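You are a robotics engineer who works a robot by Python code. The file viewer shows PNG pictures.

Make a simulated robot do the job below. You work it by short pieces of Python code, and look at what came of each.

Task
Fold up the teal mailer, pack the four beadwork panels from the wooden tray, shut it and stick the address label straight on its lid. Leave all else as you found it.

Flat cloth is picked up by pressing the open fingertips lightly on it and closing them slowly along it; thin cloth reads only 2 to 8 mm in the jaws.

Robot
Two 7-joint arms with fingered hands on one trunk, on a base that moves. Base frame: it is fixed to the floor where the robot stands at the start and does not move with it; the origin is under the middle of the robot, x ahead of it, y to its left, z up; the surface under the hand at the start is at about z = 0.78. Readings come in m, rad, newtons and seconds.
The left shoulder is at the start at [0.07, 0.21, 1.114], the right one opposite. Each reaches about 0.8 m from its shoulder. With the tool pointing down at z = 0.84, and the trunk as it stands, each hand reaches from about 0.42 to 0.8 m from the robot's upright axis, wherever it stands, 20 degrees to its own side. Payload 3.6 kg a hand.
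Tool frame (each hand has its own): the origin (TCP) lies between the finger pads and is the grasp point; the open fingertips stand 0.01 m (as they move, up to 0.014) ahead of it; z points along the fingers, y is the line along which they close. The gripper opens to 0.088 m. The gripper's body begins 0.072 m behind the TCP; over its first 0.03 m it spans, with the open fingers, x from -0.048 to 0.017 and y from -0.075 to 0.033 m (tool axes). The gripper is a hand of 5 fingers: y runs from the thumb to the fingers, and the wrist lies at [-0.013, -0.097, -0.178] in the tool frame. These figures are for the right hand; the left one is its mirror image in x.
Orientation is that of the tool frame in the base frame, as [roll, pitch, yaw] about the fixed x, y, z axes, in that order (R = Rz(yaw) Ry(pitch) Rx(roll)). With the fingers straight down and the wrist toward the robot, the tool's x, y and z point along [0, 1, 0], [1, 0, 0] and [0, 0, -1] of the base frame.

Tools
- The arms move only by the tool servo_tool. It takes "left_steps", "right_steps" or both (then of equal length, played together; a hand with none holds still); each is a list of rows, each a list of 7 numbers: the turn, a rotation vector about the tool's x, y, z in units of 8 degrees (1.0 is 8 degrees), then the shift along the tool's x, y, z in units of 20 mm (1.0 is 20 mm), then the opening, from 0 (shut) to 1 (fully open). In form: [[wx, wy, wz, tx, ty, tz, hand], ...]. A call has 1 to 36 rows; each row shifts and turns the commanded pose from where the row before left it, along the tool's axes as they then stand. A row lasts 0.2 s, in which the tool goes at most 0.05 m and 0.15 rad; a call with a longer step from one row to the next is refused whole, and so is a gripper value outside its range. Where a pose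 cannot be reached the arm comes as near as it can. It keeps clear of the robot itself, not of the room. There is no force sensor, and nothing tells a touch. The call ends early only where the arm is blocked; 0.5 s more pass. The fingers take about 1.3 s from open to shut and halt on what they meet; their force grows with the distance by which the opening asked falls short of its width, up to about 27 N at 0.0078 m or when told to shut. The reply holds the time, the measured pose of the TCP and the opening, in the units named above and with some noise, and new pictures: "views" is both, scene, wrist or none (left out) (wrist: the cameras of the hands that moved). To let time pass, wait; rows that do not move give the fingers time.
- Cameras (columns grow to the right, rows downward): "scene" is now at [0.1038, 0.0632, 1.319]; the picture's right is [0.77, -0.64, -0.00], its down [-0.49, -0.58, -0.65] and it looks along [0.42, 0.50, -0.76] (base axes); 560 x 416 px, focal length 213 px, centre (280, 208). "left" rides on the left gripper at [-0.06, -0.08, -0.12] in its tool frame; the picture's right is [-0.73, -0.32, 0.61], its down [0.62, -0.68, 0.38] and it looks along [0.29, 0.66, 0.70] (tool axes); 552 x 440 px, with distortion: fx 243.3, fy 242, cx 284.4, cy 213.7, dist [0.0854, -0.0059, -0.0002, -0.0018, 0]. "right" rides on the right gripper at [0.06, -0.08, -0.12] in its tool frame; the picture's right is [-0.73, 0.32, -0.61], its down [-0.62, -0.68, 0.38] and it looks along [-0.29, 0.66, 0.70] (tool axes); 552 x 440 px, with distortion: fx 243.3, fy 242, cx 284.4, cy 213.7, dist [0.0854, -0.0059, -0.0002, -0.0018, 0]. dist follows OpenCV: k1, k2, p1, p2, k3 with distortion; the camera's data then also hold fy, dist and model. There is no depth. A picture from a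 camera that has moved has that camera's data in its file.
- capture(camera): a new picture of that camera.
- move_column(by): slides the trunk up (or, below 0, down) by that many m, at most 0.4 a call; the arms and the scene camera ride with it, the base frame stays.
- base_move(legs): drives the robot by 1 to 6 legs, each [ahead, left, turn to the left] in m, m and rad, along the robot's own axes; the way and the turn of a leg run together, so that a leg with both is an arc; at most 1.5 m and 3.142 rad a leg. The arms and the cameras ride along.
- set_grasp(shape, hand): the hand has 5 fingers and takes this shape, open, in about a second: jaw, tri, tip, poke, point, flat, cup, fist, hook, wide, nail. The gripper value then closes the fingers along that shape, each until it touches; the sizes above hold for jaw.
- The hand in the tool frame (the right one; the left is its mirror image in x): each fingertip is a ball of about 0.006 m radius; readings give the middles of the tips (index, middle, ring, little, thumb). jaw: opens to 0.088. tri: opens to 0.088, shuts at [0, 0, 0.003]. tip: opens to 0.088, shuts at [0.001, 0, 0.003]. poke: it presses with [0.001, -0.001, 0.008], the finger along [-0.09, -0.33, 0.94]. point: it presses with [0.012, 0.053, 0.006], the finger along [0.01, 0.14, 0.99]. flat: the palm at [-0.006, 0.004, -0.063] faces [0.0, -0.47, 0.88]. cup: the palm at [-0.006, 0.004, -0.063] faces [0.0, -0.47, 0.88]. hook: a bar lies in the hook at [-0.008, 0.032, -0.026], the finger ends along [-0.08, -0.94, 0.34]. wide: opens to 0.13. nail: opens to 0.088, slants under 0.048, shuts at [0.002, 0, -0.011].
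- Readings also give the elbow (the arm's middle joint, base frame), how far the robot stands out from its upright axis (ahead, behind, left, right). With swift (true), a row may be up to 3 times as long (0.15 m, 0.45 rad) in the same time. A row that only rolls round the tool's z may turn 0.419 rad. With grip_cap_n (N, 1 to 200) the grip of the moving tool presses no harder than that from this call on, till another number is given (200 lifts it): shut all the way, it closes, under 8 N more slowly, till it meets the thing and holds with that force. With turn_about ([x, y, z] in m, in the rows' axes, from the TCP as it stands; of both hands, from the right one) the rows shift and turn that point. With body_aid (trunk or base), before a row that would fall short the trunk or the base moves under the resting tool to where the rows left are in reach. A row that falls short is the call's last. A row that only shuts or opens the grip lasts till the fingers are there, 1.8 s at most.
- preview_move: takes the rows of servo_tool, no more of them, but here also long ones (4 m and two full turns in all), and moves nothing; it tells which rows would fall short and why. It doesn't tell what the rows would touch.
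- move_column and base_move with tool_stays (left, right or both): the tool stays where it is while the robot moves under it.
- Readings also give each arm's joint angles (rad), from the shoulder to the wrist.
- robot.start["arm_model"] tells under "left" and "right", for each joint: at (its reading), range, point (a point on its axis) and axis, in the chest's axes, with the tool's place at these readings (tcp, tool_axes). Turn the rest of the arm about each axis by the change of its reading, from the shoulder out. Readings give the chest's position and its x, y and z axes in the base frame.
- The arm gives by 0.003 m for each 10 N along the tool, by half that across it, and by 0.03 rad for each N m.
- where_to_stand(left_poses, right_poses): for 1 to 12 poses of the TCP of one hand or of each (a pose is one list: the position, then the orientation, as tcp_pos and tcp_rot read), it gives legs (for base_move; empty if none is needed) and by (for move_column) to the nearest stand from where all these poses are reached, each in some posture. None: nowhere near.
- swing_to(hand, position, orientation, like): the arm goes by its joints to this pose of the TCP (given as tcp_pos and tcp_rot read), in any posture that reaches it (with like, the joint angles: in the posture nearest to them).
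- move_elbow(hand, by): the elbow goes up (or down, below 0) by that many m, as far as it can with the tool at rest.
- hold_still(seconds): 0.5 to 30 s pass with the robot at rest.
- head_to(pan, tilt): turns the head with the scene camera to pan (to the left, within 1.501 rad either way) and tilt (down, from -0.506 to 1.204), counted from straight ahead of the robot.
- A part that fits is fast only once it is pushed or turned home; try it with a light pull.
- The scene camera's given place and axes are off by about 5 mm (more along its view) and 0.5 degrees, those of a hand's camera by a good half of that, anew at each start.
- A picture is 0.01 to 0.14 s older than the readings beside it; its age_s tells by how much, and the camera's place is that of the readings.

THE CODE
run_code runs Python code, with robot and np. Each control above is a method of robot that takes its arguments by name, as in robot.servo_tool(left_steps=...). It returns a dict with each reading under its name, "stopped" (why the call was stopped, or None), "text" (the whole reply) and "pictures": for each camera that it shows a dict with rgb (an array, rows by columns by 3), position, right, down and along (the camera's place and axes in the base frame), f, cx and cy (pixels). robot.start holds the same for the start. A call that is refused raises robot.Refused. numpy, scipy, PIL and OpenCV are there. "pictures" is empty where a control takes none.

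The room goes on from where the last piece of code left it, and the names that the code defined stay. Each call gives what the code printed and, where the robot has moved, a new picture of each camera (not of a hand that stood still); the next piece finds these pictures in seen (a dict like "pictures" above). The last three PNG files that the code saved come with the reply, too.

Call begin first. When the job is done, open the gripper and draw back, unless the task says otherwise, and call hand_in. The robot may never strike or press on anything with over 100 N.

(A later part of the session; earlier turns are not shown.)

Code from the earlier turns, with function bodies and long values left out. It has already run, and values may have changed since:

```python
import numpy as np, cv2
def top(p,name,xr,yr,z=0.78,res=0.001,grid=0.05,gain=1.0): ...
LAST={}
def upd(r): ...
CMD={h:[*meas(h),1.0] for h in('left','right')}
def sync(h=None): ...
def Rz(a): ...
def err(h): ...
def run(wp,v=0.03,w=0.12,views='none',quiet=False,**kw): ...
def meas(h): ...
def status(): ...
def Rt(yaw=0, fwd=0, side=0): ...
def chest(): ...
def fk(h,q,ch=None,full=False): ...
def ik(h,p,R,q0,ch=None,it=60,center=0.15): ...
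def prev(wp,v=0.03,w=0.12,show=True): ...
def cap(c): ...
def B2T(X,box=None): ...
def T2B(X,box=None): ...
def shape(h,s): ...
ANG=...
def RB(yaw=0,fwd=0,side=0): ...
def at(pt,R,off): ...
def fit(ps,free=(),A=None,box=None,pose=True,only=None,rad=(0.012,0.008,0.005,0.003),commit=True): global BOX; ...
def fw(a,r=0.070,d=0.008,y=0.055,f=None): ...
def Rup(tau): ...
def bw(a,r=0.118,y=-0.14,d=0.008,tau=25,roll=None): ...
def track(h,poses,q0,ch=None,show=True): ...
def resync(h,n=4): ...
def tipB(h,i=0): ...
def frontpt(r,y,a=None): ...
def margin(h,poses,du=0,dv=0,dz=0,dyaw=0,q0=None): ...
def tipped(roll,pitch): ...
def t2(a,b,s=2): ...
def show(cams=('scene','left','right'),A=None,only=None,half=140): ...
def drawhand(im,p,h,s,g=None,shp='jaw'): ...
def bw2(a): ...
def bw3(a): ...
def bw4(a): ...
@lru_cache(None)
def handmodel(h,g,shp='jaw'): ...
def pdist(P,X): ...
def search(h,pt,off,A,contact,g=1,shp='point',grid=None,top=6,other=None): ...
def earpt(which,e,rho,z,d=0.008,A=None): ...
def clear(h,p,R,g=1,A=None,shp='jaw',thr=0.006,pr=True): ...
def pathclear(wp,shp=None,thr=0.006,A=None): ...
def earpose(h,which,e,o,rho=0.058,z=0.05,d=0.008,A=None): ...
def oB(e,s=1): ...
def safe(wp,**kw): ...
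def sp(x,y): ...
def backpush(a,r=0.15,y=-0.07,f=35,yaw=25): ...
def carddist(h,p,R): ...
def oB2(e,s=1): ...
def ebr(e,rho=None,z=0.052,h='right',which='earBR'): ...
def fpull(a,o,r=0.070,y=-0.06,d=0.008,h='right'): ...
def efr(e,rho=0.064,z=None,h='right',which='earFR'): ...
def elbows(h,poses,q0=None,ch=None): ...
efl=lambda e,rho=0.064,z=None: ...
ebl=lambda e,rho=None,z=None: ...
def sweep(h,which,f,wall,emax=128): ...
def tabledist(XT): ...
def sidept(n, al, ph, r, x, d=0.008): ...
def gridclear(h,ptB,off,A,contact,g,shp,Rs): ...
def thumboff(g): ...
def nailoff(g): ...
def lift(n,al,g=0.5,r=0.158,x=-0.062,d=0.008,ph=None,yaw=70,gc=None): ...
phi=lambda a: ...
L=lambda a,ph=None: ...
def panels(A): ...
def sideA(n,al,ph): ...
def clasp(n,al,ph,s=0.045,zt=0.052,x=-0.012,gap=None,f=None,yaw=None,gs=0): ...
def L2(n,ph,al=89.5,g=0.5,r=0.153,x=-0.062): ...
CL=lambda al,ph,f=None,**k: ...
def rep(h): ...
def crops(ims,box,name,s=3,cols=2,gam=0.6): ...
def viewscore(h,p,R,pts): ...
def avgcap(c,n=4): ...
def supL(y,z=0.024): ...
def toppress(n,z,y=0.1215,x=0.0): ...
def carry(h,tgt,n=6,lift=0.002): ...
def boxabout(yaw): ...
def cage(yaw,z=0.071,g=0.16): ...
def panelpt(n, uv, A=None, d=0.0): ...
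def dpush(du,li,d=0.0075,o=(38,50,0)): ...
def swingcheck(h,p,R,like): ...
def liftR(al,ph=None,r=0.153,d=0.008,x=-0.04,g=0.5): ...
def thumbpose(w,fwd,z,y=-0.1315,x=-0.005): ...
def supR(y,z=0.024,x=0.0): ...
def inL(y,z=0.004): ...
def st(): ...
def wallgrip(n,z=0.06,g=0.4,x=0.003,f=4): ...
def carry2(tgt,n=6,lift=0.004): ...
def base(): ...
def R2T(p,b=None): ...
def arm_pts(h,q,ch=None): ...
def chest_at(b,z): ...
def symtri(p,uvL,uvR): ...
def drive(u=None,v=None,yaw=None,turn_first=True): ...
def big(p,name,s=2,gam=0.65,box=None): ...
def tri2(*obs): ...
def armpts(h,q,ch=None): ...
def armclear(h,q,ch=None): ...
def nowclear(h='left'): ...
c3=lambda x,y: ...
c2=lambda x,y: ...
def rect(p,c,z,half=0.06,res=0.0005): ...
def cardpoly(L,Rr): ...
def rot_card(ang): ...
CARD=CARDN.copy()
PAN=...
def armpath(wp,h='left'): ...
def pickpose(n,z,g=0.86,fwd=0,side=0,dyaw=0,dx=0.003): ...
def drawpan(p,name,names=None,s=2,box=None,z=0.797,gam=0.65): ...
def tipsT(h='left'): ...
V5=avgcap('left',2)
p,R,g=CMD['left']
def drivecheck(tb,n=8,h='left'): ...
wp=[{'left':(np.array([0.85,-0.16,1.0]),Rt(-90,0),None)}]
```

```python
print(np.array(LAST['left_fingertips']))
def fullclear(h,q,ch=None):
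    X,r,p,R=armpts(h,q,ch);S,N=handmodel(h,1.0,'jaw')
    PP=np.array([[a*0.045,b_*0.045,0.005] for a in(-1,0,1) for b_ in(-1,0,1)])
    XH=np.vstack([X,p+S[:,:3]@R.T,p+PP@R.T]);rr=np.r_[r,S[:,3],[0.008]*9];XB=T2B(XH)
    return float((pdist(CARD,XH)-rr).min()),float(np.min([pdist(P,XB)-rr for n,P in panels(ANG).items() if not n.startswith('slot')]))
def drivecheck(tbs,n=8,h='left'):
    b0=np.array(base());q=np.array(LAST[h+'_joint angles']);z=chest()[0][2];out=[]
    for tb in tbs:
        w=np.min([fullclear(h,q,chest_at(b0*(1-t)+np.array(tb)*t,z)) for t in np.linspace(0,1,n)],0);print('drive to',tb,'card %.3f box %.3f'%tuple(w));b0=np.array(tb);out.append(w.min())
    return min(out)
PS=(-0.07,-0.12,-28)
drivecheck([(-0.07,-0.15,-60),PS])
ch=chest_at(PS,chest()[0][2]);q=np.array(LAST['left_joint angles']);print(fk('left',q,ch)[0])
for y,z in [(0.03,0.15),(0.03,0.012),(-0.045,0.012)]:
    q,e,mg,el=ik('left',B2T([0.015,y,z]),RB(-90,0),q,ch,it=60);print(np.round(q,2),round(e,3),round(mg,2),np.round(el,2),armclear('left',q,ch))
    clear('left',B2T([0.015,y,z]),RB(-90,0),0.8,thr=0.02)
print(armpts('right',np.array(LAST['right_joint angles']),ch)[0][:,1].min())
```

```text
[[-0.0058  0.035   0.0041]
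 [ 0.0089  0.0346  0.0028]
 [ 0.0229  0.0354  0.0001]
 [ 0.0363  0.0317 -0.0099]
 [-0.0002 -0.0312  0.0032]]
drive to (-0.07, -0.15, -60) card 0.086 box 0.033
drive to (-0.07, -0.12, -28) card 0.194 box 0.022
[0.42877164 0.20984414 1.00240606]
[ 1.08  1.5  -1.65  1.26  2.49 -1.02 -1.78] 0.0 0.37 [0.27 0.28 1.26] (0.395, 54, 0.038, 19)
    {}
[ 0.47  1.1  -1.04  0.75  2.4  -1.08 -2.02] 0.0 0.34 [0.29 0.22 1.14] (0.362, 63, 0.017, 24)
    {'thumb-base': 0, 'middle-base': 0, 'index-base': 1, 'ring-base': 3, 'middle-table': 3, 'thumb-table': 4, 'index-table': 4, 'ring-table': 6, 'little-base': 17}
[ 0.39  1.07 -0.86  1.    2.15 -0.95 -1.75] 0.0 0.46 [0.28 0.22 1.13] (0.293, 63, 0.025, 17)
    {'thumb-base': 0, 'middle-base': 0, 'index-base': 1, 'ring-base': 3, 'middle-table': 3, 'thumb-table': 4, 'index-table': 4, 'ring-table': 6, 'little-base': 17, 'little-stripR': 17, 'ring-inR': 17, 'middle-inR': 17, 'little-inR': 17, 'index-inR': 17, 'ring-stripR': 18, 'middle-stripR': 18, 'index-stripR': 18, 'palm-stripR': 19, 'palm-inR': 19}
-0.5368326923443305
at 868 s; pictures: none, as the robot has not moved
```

```python
PS=(-0.07,-0.12,-28)
def to_place():
    wp=[{'left':(np.array([0.84,-0.17,1.05]),Rt(-90,0),None)}]
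    armpath(wp);safe(wp,v=0.02,w=0.08)
    assert drivecheck([(PS[0],PS[1]-0.03,base()[2]),PS])>0.025
    g=CMD['left'][2];b=base()
    d1=Rz(-b[2])@np.array([PS[0]-b[0],PS[1]-0.03-b[1],0]);d2=Rz(-PS[2])@np.array([0,0.03,0])
    r=upd(robot.base_move(legs=[[float(d1[0]),float(d1[1]),0.0],[0.0,0.0,float(np.radians(PS[2]-b[2]))],[float(d2[0]),float(d2[1]),0.0]]));sync('left');sync('right');CMD['left'][2]=g
    print(r['stopped'],np.round(base(),3),LAST['left_gripper_width'])
to_place()
r=upd(robot.head_to(pan=0.6,tilt=0.85))
wp=[{'left':(B2T([0.0,0.03,0.17]),RB(-90,0),None)}]
armpath(wp);safe(wp,v=0.02,w=0.08)
ps=[cap('scene'),cap('left')]
fit(ps,[])
show(['scene','left'])
```

```text
card 0.093 box 0.141 margin 0.47 ikerr 0.0000
left at [ 0.8421 -0.1716  1.051 ] err mm [ 2.1 -1.6  1. ] deg [ 0.1  0.2 -0.1] w 0.0542
drive to (-0.07, -0.15, np.float64(-60.304904745974476)) card 0.087 box 0.067
drive to (-0.07, -0.12, -28) card 0.220 box 0.043
None [ -0.063  -0.114 -28.563] 0.054
card 0.408 box 0.056 margin 0.41 ikerr 0.0000
left at [0.4931 0.1601 0.9501] err mm [ 1.  -1.6  0.1] deg [ 0.   0.2 -0.3] w 0.054
fit [0.4893 0.1313] -0.07 {} n [252, 132] med 0.57
at 877 s; pictures: scene, right, left, a.png, b.png
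```

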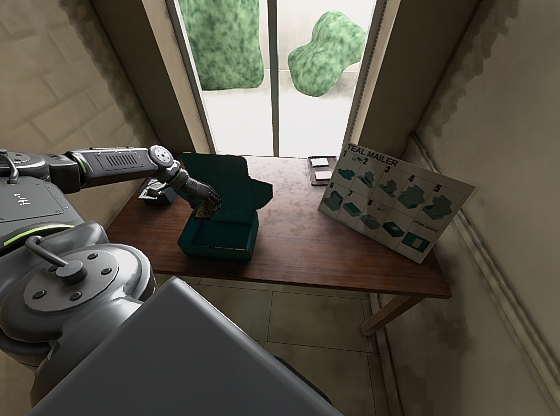

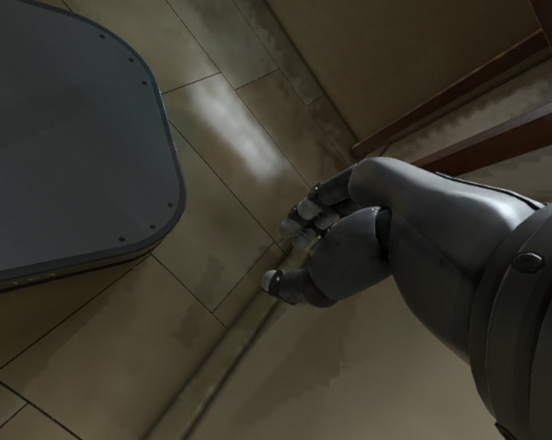

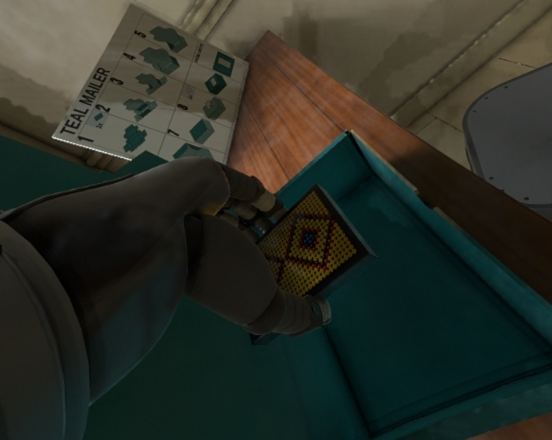

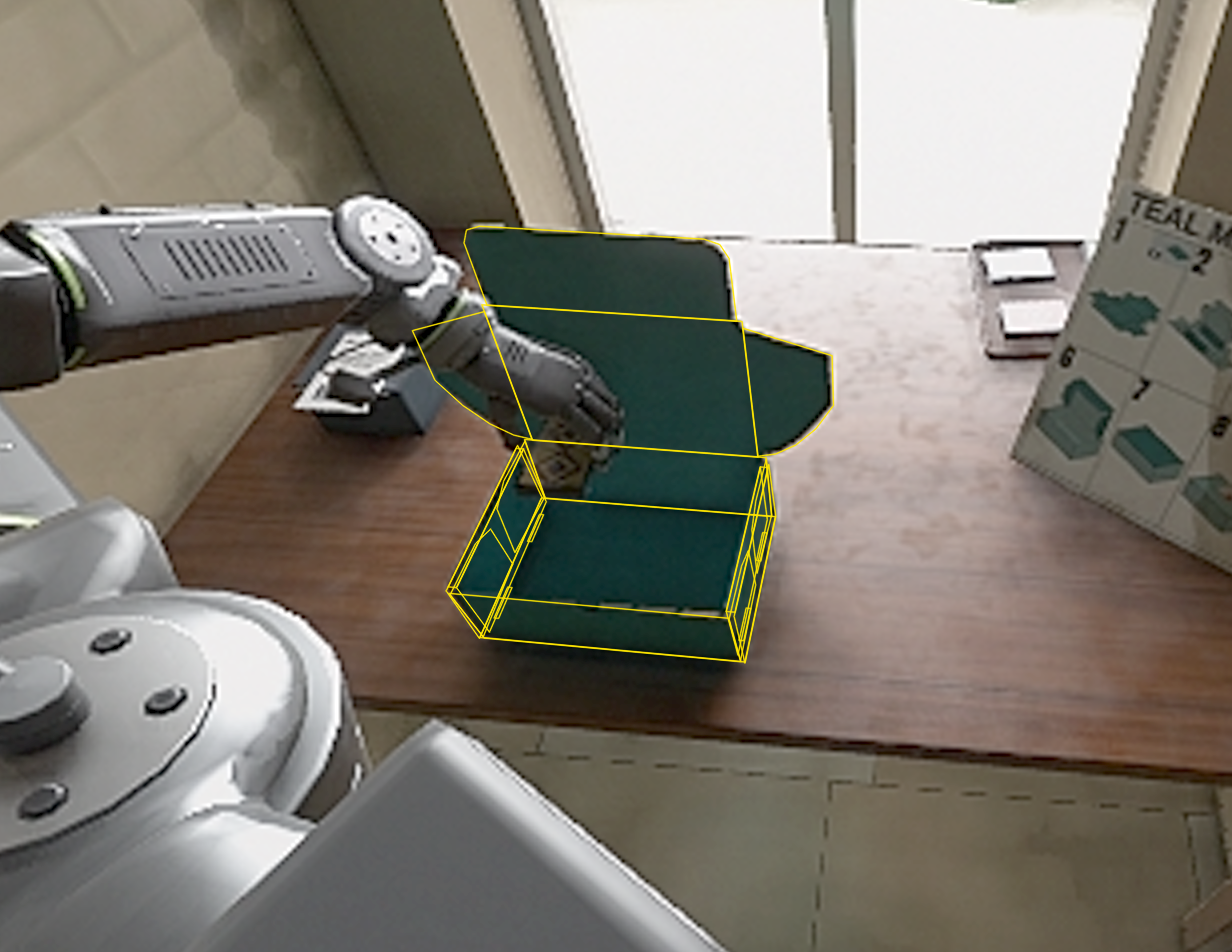

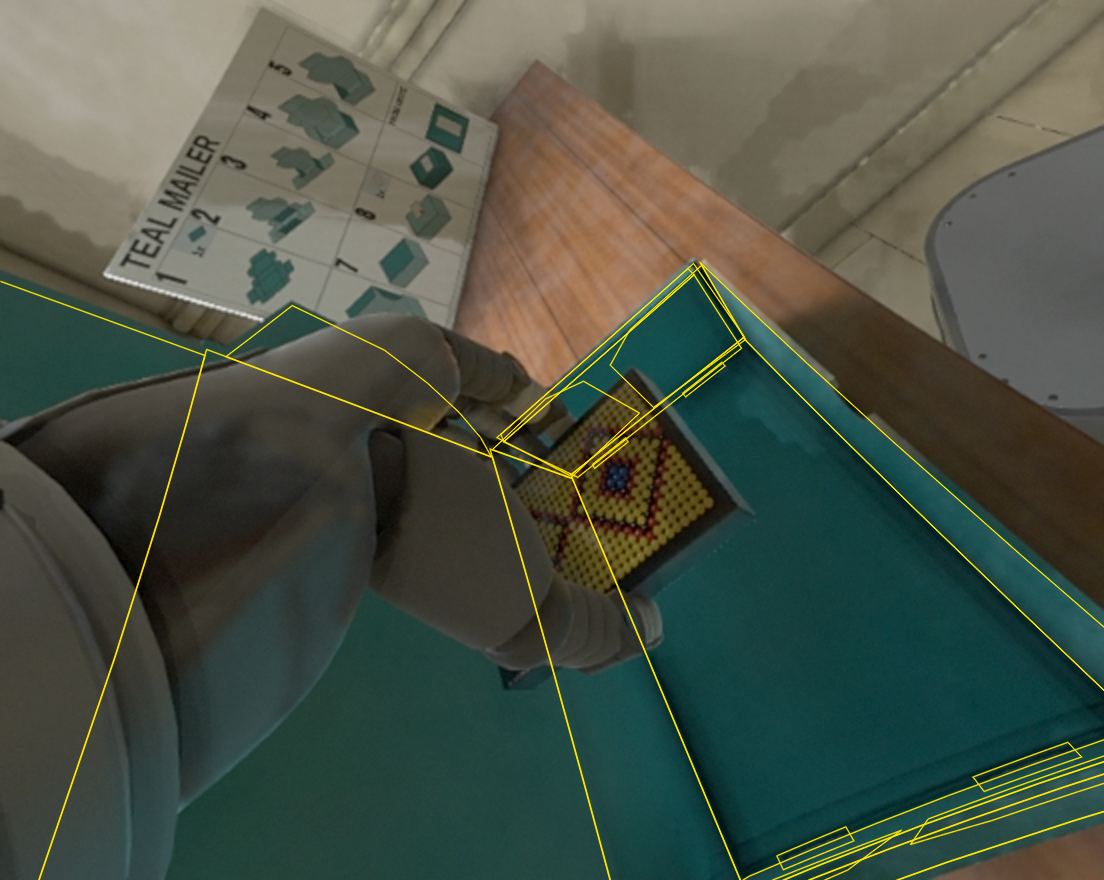

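```python
def place(x,y,z,gopen=0.84,R=None):
    R=RB(-90,0) if R is None else R
    wp=[{'left':(B2T([x,y,0.11]),R,None)},{'left':(B2T([x,y,z+0.012]),R,None)},{'left':(B2T([x,y,z]),R,None),'v':0.004}]
    armpath(wp);safe(wp,v=0.02,w=0.08)
    print('tips',[np.round(tipB('left',i),4) for i in(0,4)])
    a=cap('left')
    run([{'left':(None,None,(gopen+0.66)/2),'n':1},{'left':(None,None,gopen),'n':3}],quiet=True);r=upd(robot.hold_still(seconds=0.6));print('w',LAST['left_gripper_width'])
    b_=cap('left')
    safe([{'left':(B2T([x,y,z+0.02]),R,None),'v':0.008},{'left':(B2T([0.0,y,0.13]),R,None)}],v=0.025)
    c=cap('left');crops([a,b_,c],(180,110,480,400),'a.png',2,3,0.55)
place(0.012,-0.048,0.0135)
```

```text
card 0.292 box 0.028 margin 0.15 ikerr 0.0000
left at [0.5014 0.082  0.793 ] err mm [ 0.1 -1.3 -0.5] deg [ 0.2 -0.1  0.1] w 0.054
tips [array([ 0.0075, -0.0841,  0.0101]), array([ 0.0113, -0.0184,  0.01  ])]
w 0.0763
left at [0.4895 0.0823 0.9101] err mm [ 0.2 -0.9  0.1] deg [ 0.2 -0.2  0.2] w 0.0763
at 884 s; pictures: scene, left, a.png
```

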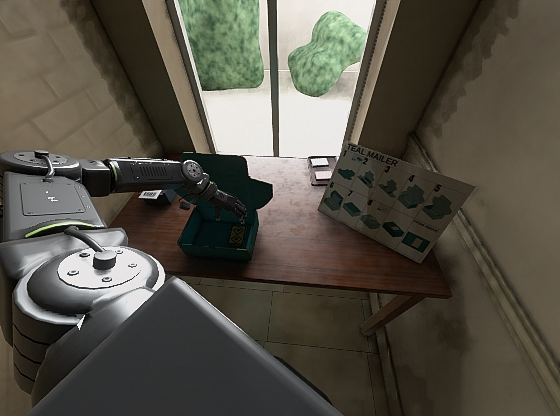

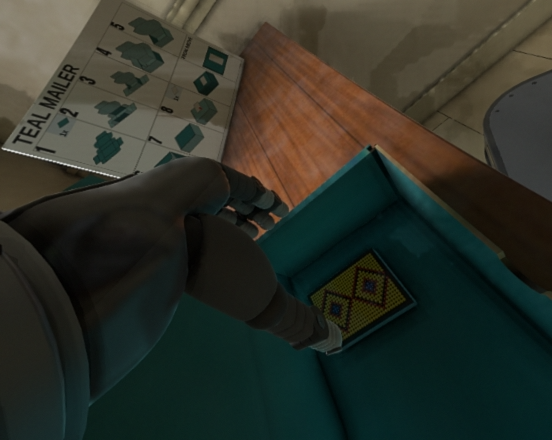

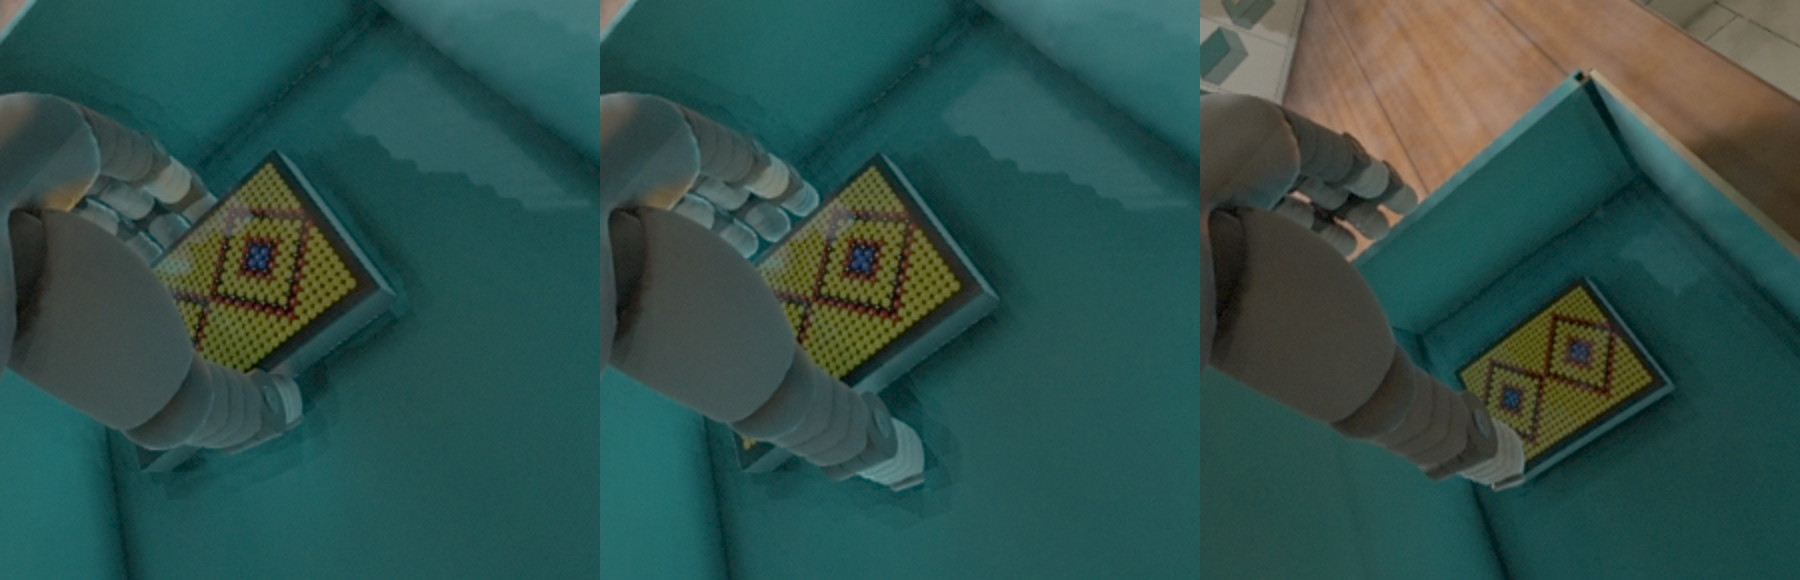

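```python
KS=(0.246,-0.171,-60)
def to_pick():
    b=base()
    wp=[{'left':(R2T([0.293,0.514,1.05]),Rt(b[2]-30,0),0.86)}]
    armpath(wp);safe(wp,v=0.03)
    mid=(b[0],-0.15,KS[2])
    assert drivecheck([(b[0],-0.15,b[2]),mid,KS])>0.025
    d1=Rz(-b[2])@np.array([0,-0.15-b[1],0])
    r=upd(robot.base_move(legs=[[float(d1[0]),float(d1[1]),0.0],[0.0,0.0,float(np.radians(KS[2]-b[2]))]]));print(r['stopped'],np.round(base(),3))
    drive(KS[0]-0.05,KS[1],None)
    drive(KS[0],KS[1],None)
    r=upd(robot.head_to(pan=0.85,tilt=0.85))
to_pick()
wp=[{'left':(np.array([0.97,-0.19,1.0]),Rt(-60,0),0.86)}]
armpath(wp);safe(wp)
r=upd(robot.move_column(by=-0.07));sync('left');sync('right');print(nowclear())
wp=[{'left':(np.array([0.995,-0.22,0.90]),Rt(-25,0),0.86)},{'left':pickpose('blue',0.835,g=0.84)}]
armpath(wp);print(prev(wp));status()
```

```text
card 0.353 box 0.065 margin 0.45 ikerr 0.0000
left at [0.44   0.1963 1.0515] err mm [-0.  -1.1  1.5] deg [ 0.3 -0.3 -0.1] w 0.0771
drive to (np.float64(-0.0631272712109431), -0.15, np.float64(-28.563042895726866)) card 0.480 box 0.083
drive to (np.float64(-0.0631272712109431), -0.15, -60) card 0.214 box 0.031
drive to (0.246, -0.171, -60) card 0.091 box 0.065
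None [ -0.065  -0.154 -60.018]
drive None [  0.193  -0.17  -59.904] out [0.359, 0.267, 0.636, 0.495]
drive None [  0.245  -0.166 -59.732] out [0.358, 0.267, 0.634, 0.497]
card 0.108 box 0.148 margin 0.46 ikerr 0.0000
left at [ 0.9703 -0.1897  0.9974] err mm [ 0.3  0.3 -2.6] deg [-0.2  0.2  0.1] w 0.0771
(0.155, 27, 0.086, 5)
card 0.070 box 0.063 margin 0.33 ikerr 0.0000
True
left [ 0.9714 -0.1905  0.9274] z [-0. -0. -1.] y [ 0.5  -0.87  0.  ] w 0.0771 jaw q [0.716, 1.78, -1.278, 1.473, 2.283, -0.473, -0.705] elbow [0.722 0.042 1.248]
right [ 0.0829 -0.4537  0.5312] z [-0.17  0.05 -0.98] y [ 0.93 -0.33 -0.17] w 0.0259 jaw q [0.007, 0.887, -1.41, 1.319, 2.037, 0.225, -1.295] elbow [-0.088 -0.451  0.996]
base [ 0.245 -0.166  0.   ] -59.7 chest z 1.213 out [0.444, 0.267, 0.684, 0.495]
at 897 s; pictures: scene, right, left
```

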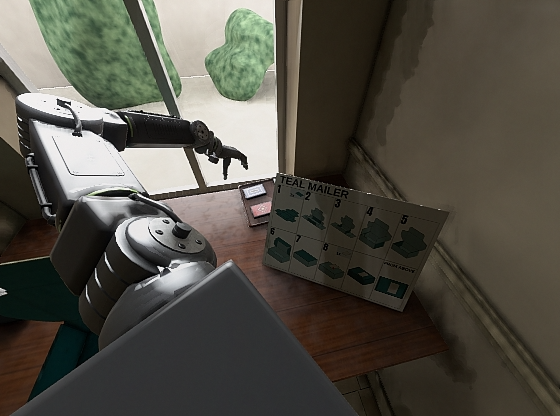

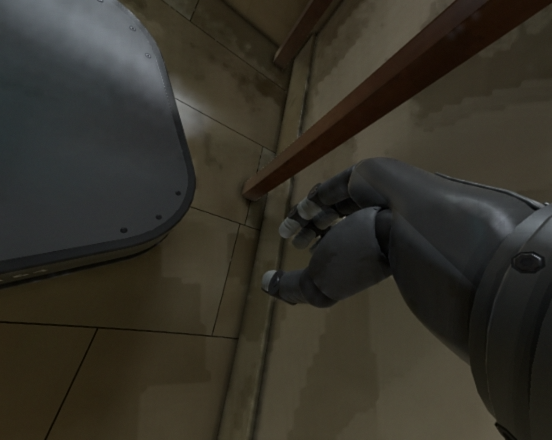

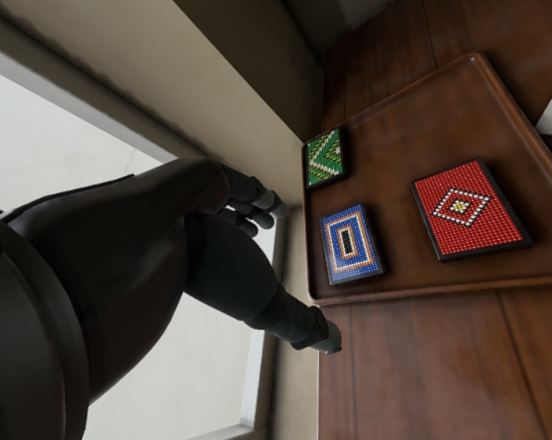

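```python
wp=[{'left':(np.array([0.995,-0.22,0.90]),Rt(-25,0),0.8)},{'left':pickpose('blue',0.825,g=0.8)}]
safe(wp,v=0.025,w=0.1);print(nowclear());status()
V6=avgcap('left',2);drawpan(V6,'a.png',['blue','red','green'])
top(V6,'b.png',(0.92,1.09),(-0.45,-0.17),z=0.797,res=0.0003,gain=1.6,grid=0.02)
```

```text
left at [ 0.9981 -0.249   0.8283] err mm [2.7 0.4 0.3] deg [ 0.2 -0.3  0.2] w 0.0701
(0.07, 16, 0.062, 5)
left [ 0.9981 -0.249   0.8283] z [ 0.  0. -1.] y [0.98 0.2  0.01] w 0.0701 jaw q [0.48, 1.293, -0.874, 1.386, 0.66, -1.079, 1.607] elbow [ 0.745 -0.036  1.128]
right [ 0.0832 -0.4539  0.5308] z [-0.17  0.06 -0.98] y [ 0.93 -0.33 -0.17] w 0.0259 jaw q [0.007, 0.885, -1.41, 1.318, 2.033, 0.223, -1.293] elbow [-0.088 -0.451  0.996]
base [ 0.245 -0.166  0.   ] -59.7 chest z 1.2115 out [0.49, 0.267, 0.673, 0.495]
at 900 s; pictures: scene, left, a.png, b.png
```

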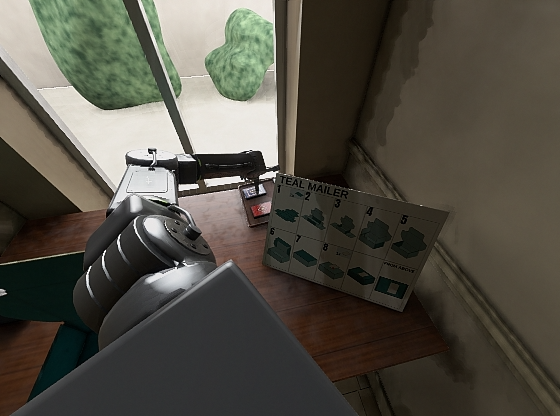

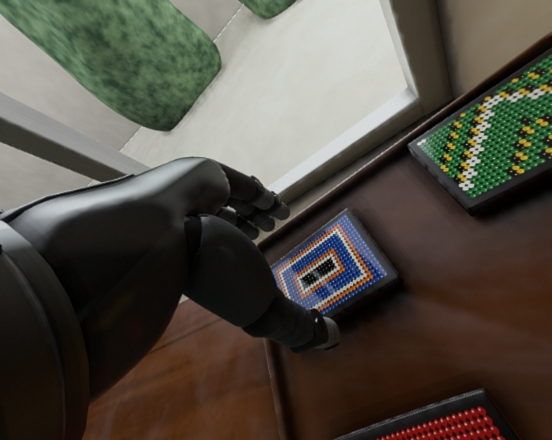

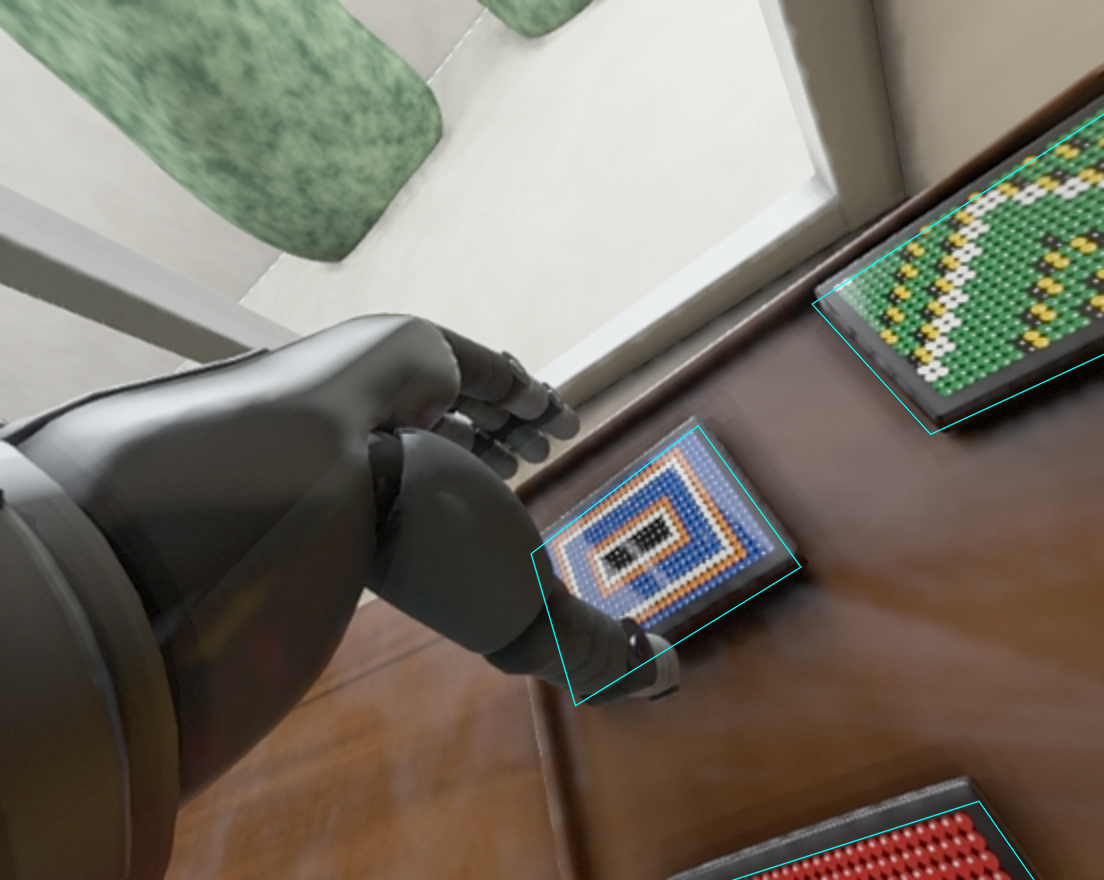

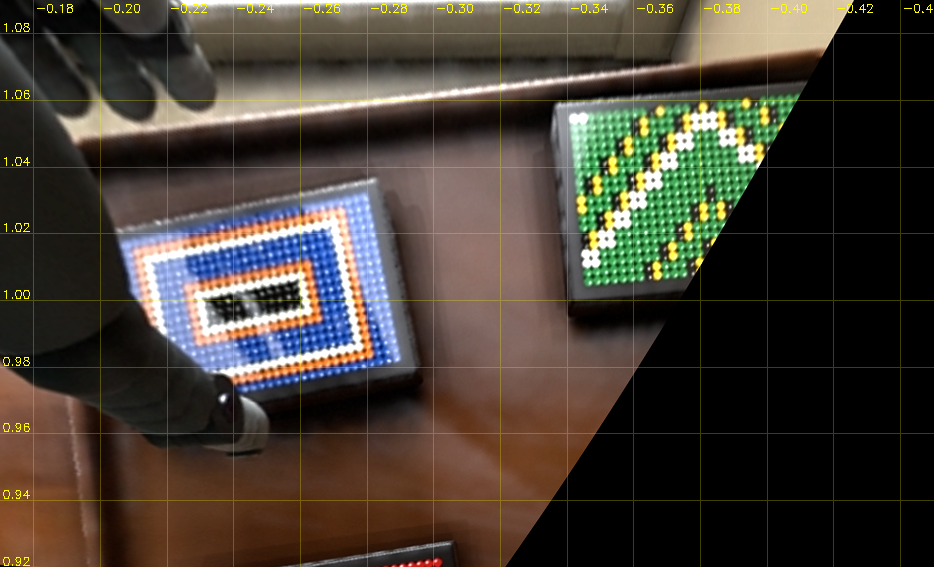

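```python
PAN['blue']=((0.9963,-0.2462),11.5)
def grab(pose,gc=0.4,capn=10):
    safe([{'left':(pose[0]+[0,0,0.012],pose[1],pose[2])},{'left':pose,'v':0.005}],v=0.015);print(tipsT()[:,2])
    a=cap('left')
    if tipsT()[4,2]>0.7965 or tipsT()[:3,2].min()>0.7965:
        big(a,'a.png');print('tips not down');return False
    run([{'left':(None,None,gc),'n':3}],grip_cap_n=capn,quiet=True)
    r=upd(robot.hold_still(seconds=0.8));print('w',LAST['left_gripper_width']);b_=cap('left')
    p,R,g=CMD['left']
    safe([{'left':(p+[0,0,0.015],R,g),'v':0.005},{'left':(p+[0,0,0.05],R,g),'v':0.015}]);c=cap('left')
    crops([a,b_,c],(180,110,480,400),'a.png',2,3,0.6);return True
grab(pickpose('blue',0.792,g=0.8))
```

```text
left at [ 0.9984 -0.2489  0.7956] err mm [1.5 0.2 0.6] deg [ 0.2 -0.2  0.1] w 0.0701
[0.7919 0.793  0.7961 0.8086 0.7935]
w 0.0538
left at [ 0.9984 -0.2476  0.8455] err mm [1.5 1.5 0.5] deg [ 0.2 -0.2  0.1] w 0.053
at 905 s; pictures: scene, left, a.png
```

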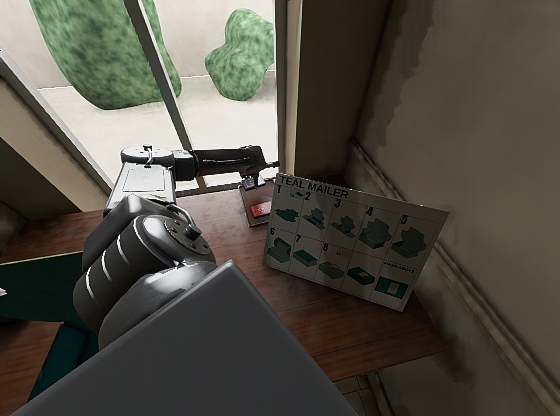

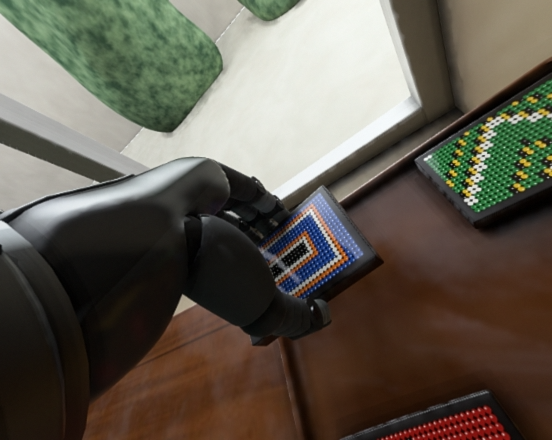

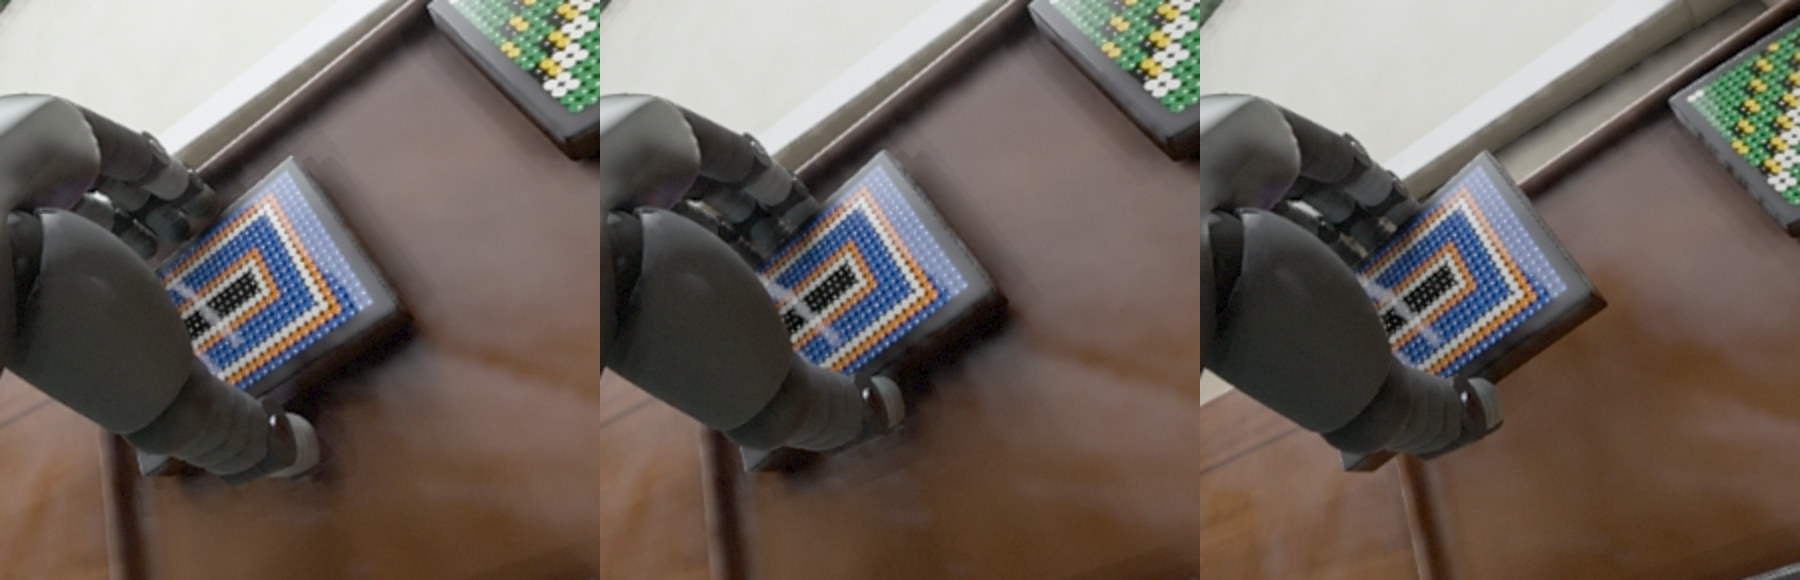

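```python
def lift_out():
    p,R,g=CMD['left']
    wp=[{'left':(np.array([0.97,-0.21,0.88]),Rt(-40,0),None)}]
    armpath(wp);safe(wp,v=0.02,w=0.08)
    r=upd(robot.move_column(by=float(1.283-chest()[0][2])));sync('left');sync('right');CMD['left'][2]=g
    wp=[{'left':(np.array([0.93,-0.18,0.98]),Rt(-85,0),None)}]
    armpath(wp);safe(wp,v=0.02,w=0.08);print(LAST['left_joint angles'],nowclear())
def over_box(y):
    r=upd(robot.head_to(pan=0.6,tilt=0.85))
    wp=[{'left':(B2T([0.0,y,0.17]),RB(-90,0),None)}]
    armpath(wp);safe(wp,v=0.02,w=0.08)
    ps=[cap('scene'),cap('left')];fit(ps,[]);show(['left'])
lift_out();to_place();over_box(0.03)
```

```text
card 0.076 box 0.062 margin 0.41 ikerr 0.0000
left at [ 0.9699 -0.2099  0.8798] err mm [-0.1  0.1 -0.2] deg [ 0.  -0.1 -0.1] w 0.0534
card 0.118 box 0.144 margin 0.28 ikerr 0.0000
left at [ 0.9299 -0.1793  0.9811] err mm [-0.1  0.7  1.1] deg [-0.1  0.2  0. ] w 0.0542
[0.84, 1.782, -1.436, 1.452, 2.576, -0.696, -1.347] (0.147, 28, 0.144, 5)
card 0.093 box 0.150 margin 0.32 ikerr 0.0000
left at [ 0.838  -0.171   1.0505] err mm [-2.  -1.   0.5] deg [-0.   0.3 -0.1] w 0.053
drive to (-0.07, -0.15, np.float64(-59.73194695084365)) card 0.091 box 0.067
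drive to (-0.07, -0.12, -28) card 0.221 box 0.040
None [ -0.07   -0.123 -28.277] 0.054
card 0.408 box 0.056 margin 0.37 ikerr 0.0000
left at [0.489  0.1589 0.9509] err mm [-0.3 -2.4  0.9] deg [-0.   0.3  0. ] w 0.0534
fit [0.489  0.1313] -0.05 {} n [253, 120] med 0.57
at 922 s; pictures: scene, right, left, a.png
```

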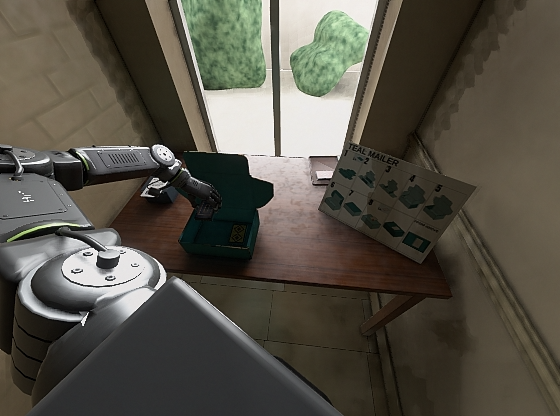

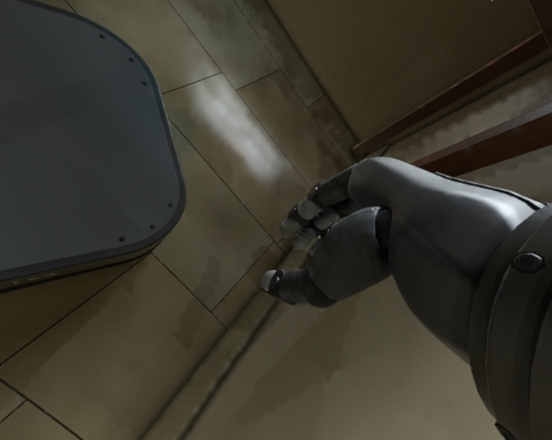

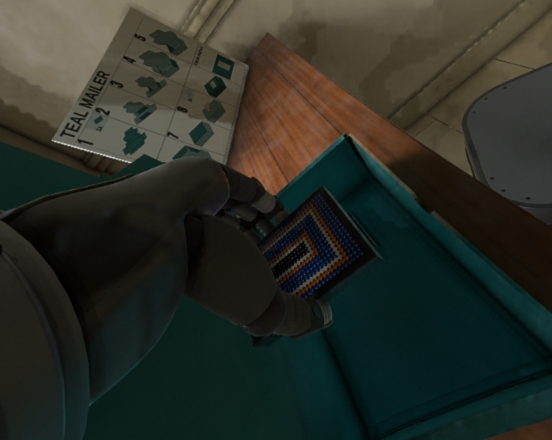

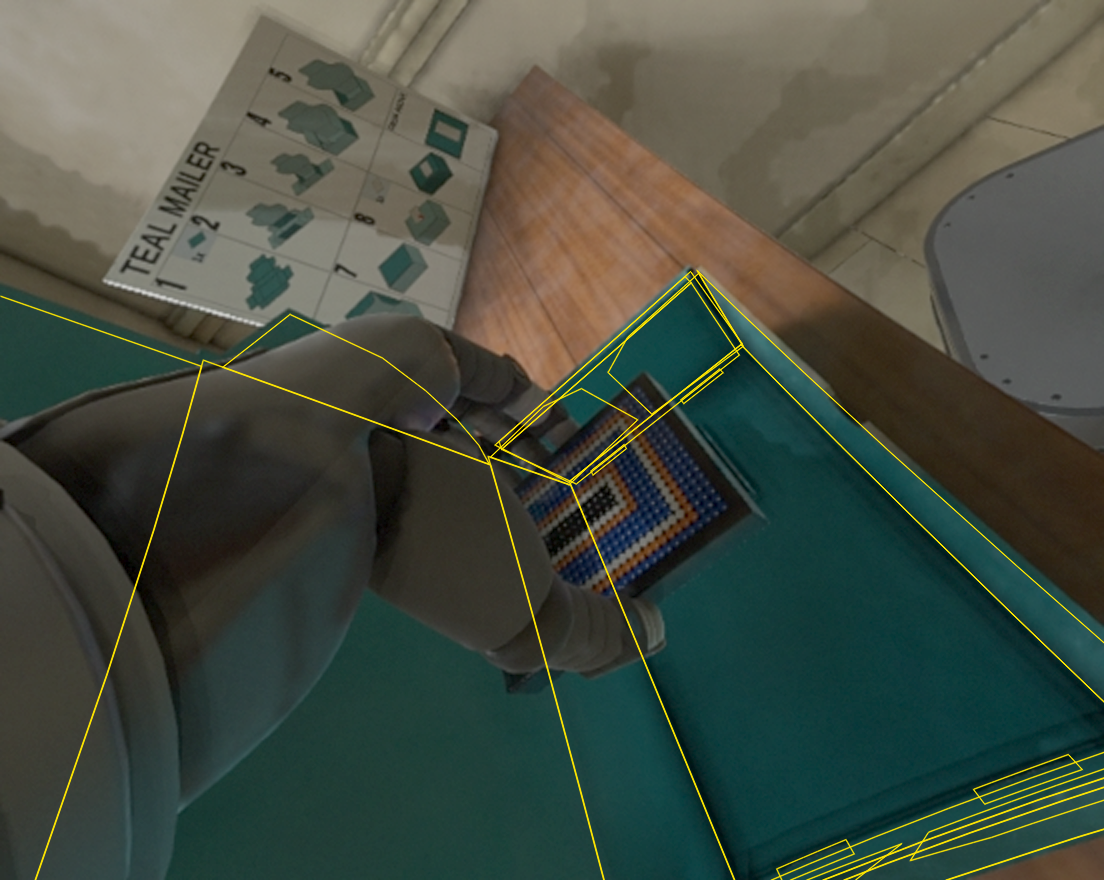

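```python
clear('left',B2T([0.014,0.034,0.012]),RB(-90,0),0.82,thr=0.02)
place(0.014,0.034,0.0125,gopen=0.8)
big(cap('left'),'b.png',gam=0.55)
```

```text
{'thumb-base': 0, 'middle-base': 0, 'index-base': 1, 'ring-base': 3, 'middle-table': 3, 'thumb-table': 4, 'index-table': 4, 'ring-table': 6, 'little-base': 17}
card 0.367 box 0.015 margin 0.20 ikerr 0.0000
left at [0.5022 0.1628 0.7929] err mm [-0.8 -2.4  0.4] deg [-0.1 -0.1  0.1] w 0.0531
tips [array([ 0.0081, -0.0024,  0.0096]), array([0.0137, 0.0641, 0.01  ])]
w 0.0715
left at [0.489  0.1627 0.91  ] err mm [-0.  -2.6  0. ] deg [-0.   0.1 -0. ] w 0.0703
at 929 s; pictures: scene, left, a.png, b.png
```

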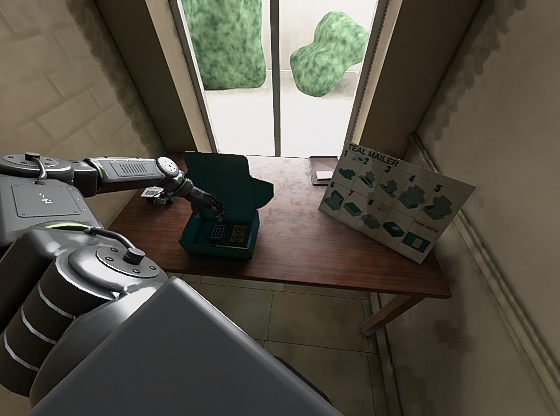

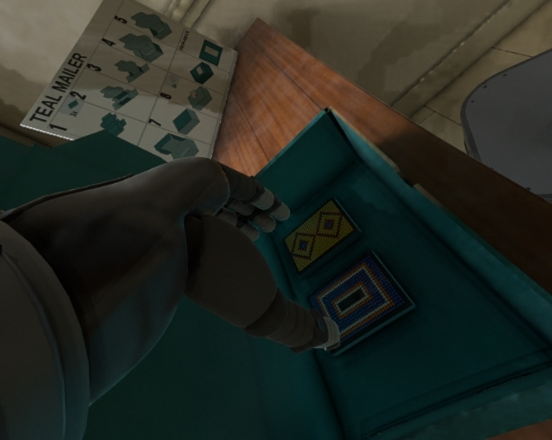

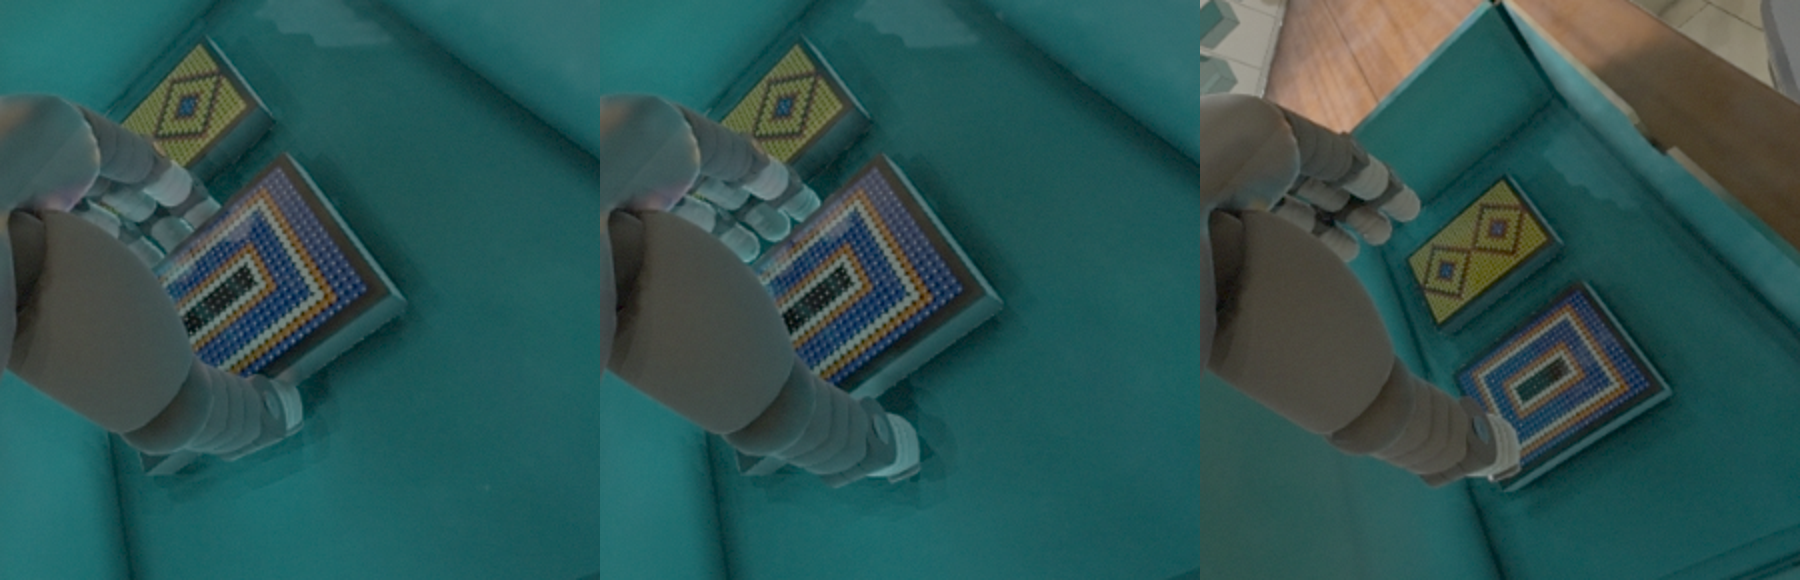

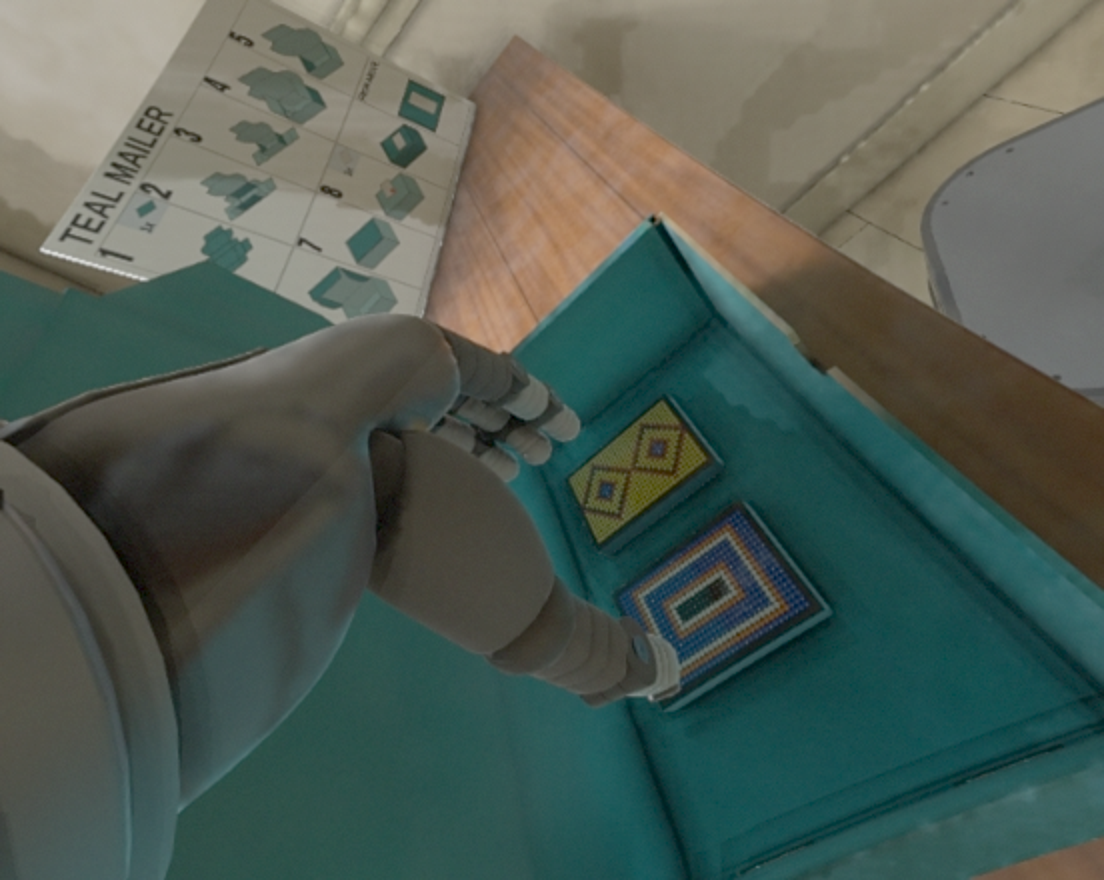

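```python
to_pick()
wp=[{'left':(np.array([0.92,-0.19,1.0]),Rt(-81.5,0),0.86)}]
armpath(wp);safe(wp)
r=upd(robot.move_column(by=-0.06));sync('left');sync('right');print(nowclear())
shape('left','wide')
run([{'left':(None,None,0.78),'n':3}],grip_cap_n=10);r=upd(robot.hold_still(seconds=0.6));print(LAST['left_gripper_width'],np.array(LAST['left_fingertips']))
wp=[{'left':pickpose('red',0.83,g=0.78,dyaw=-90)}]
armpath(wp);safe(wp,v=0.025);print(nowclear())
V7=avgcap('left',2);drawpan(V7,'a.png',['red','green'])
top(V7,'b.png',(0.81,0.97),(-0.36,-0.16),z=0.797,res=0.0002,gain=1.6,grid=0.02);print(tipsT())
```

```text
card 0.413 box 0.072 margin 0.09 ikerr 0.0000
left at [0.4295 0.1866 1.0495] err mm [-2.1 -4.4 -0.5] deg [ 0.1  0.3 -0.1] w 0.0747
drive to (np.float64(-0.06998510243082338), -0.15, np.float64(-28.276563998161457)) card 0.479 box 0.094
drive to (np.float64(-0.06998510243082338), -0.15, -60) card 0.221 box 0.045
drive to (0.246, -0.171, -60) card 0.083 box 0.070
None [ -0.071  -0.148 -59.732]
drive None [  0.194  -0.171 -59.904] out [0.36, 0.267, 0.626, 0.498]
drive None [  0.249  -0.172 -59.847] out [0.36, 0.267, 0.626, 0.499]
card 0.096 box 0.150 margin 0.34 ikerr 0.0000
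left at [ 0.9211 -0.1901  0.9979] err mm [ 1.1 -0.1 -2.1] deg [-0.   0.2  0.1] w 0.0747
(0.142, 28, 0.098, 5)
left at [ 0.9209 -0.1899  0.9377] err mm [-0.7  1.  -0.7] deg [-0. -0. -0.] w 0.0989
0.1011 [[-0.0048  0.056  -0.0022]
 [ 0.0091  0.057  -0.0001]
 [ 0.0226  0.0568 -0.0037]
 [ 0.0358  0.0549 -0.0205]
 [-0.0002 -0.0564 -0.0023]]
card 0.082 box 0.076 margin 0.37 ikerr 0.0000
left at [ 0.8858 -0.2685  0.8304] err mm [-0.3 -0.8 -2.6] deg [-0.   0.2  0.2] w 0.1011
(0.081, 27, 0.076, 5)
[[ 0.8896 -0.3246  0.8326]
 [ 0.9035 -0.3234  0.8304]
 [ 0.9168 -0.3212  0.834 ]
 [ 0.9296 -0.3173  0.8507]
 [ 0.8771 -0.2128  0.8327]]
at 947 s; pictures: scene, right, left, a.png, b.png
```

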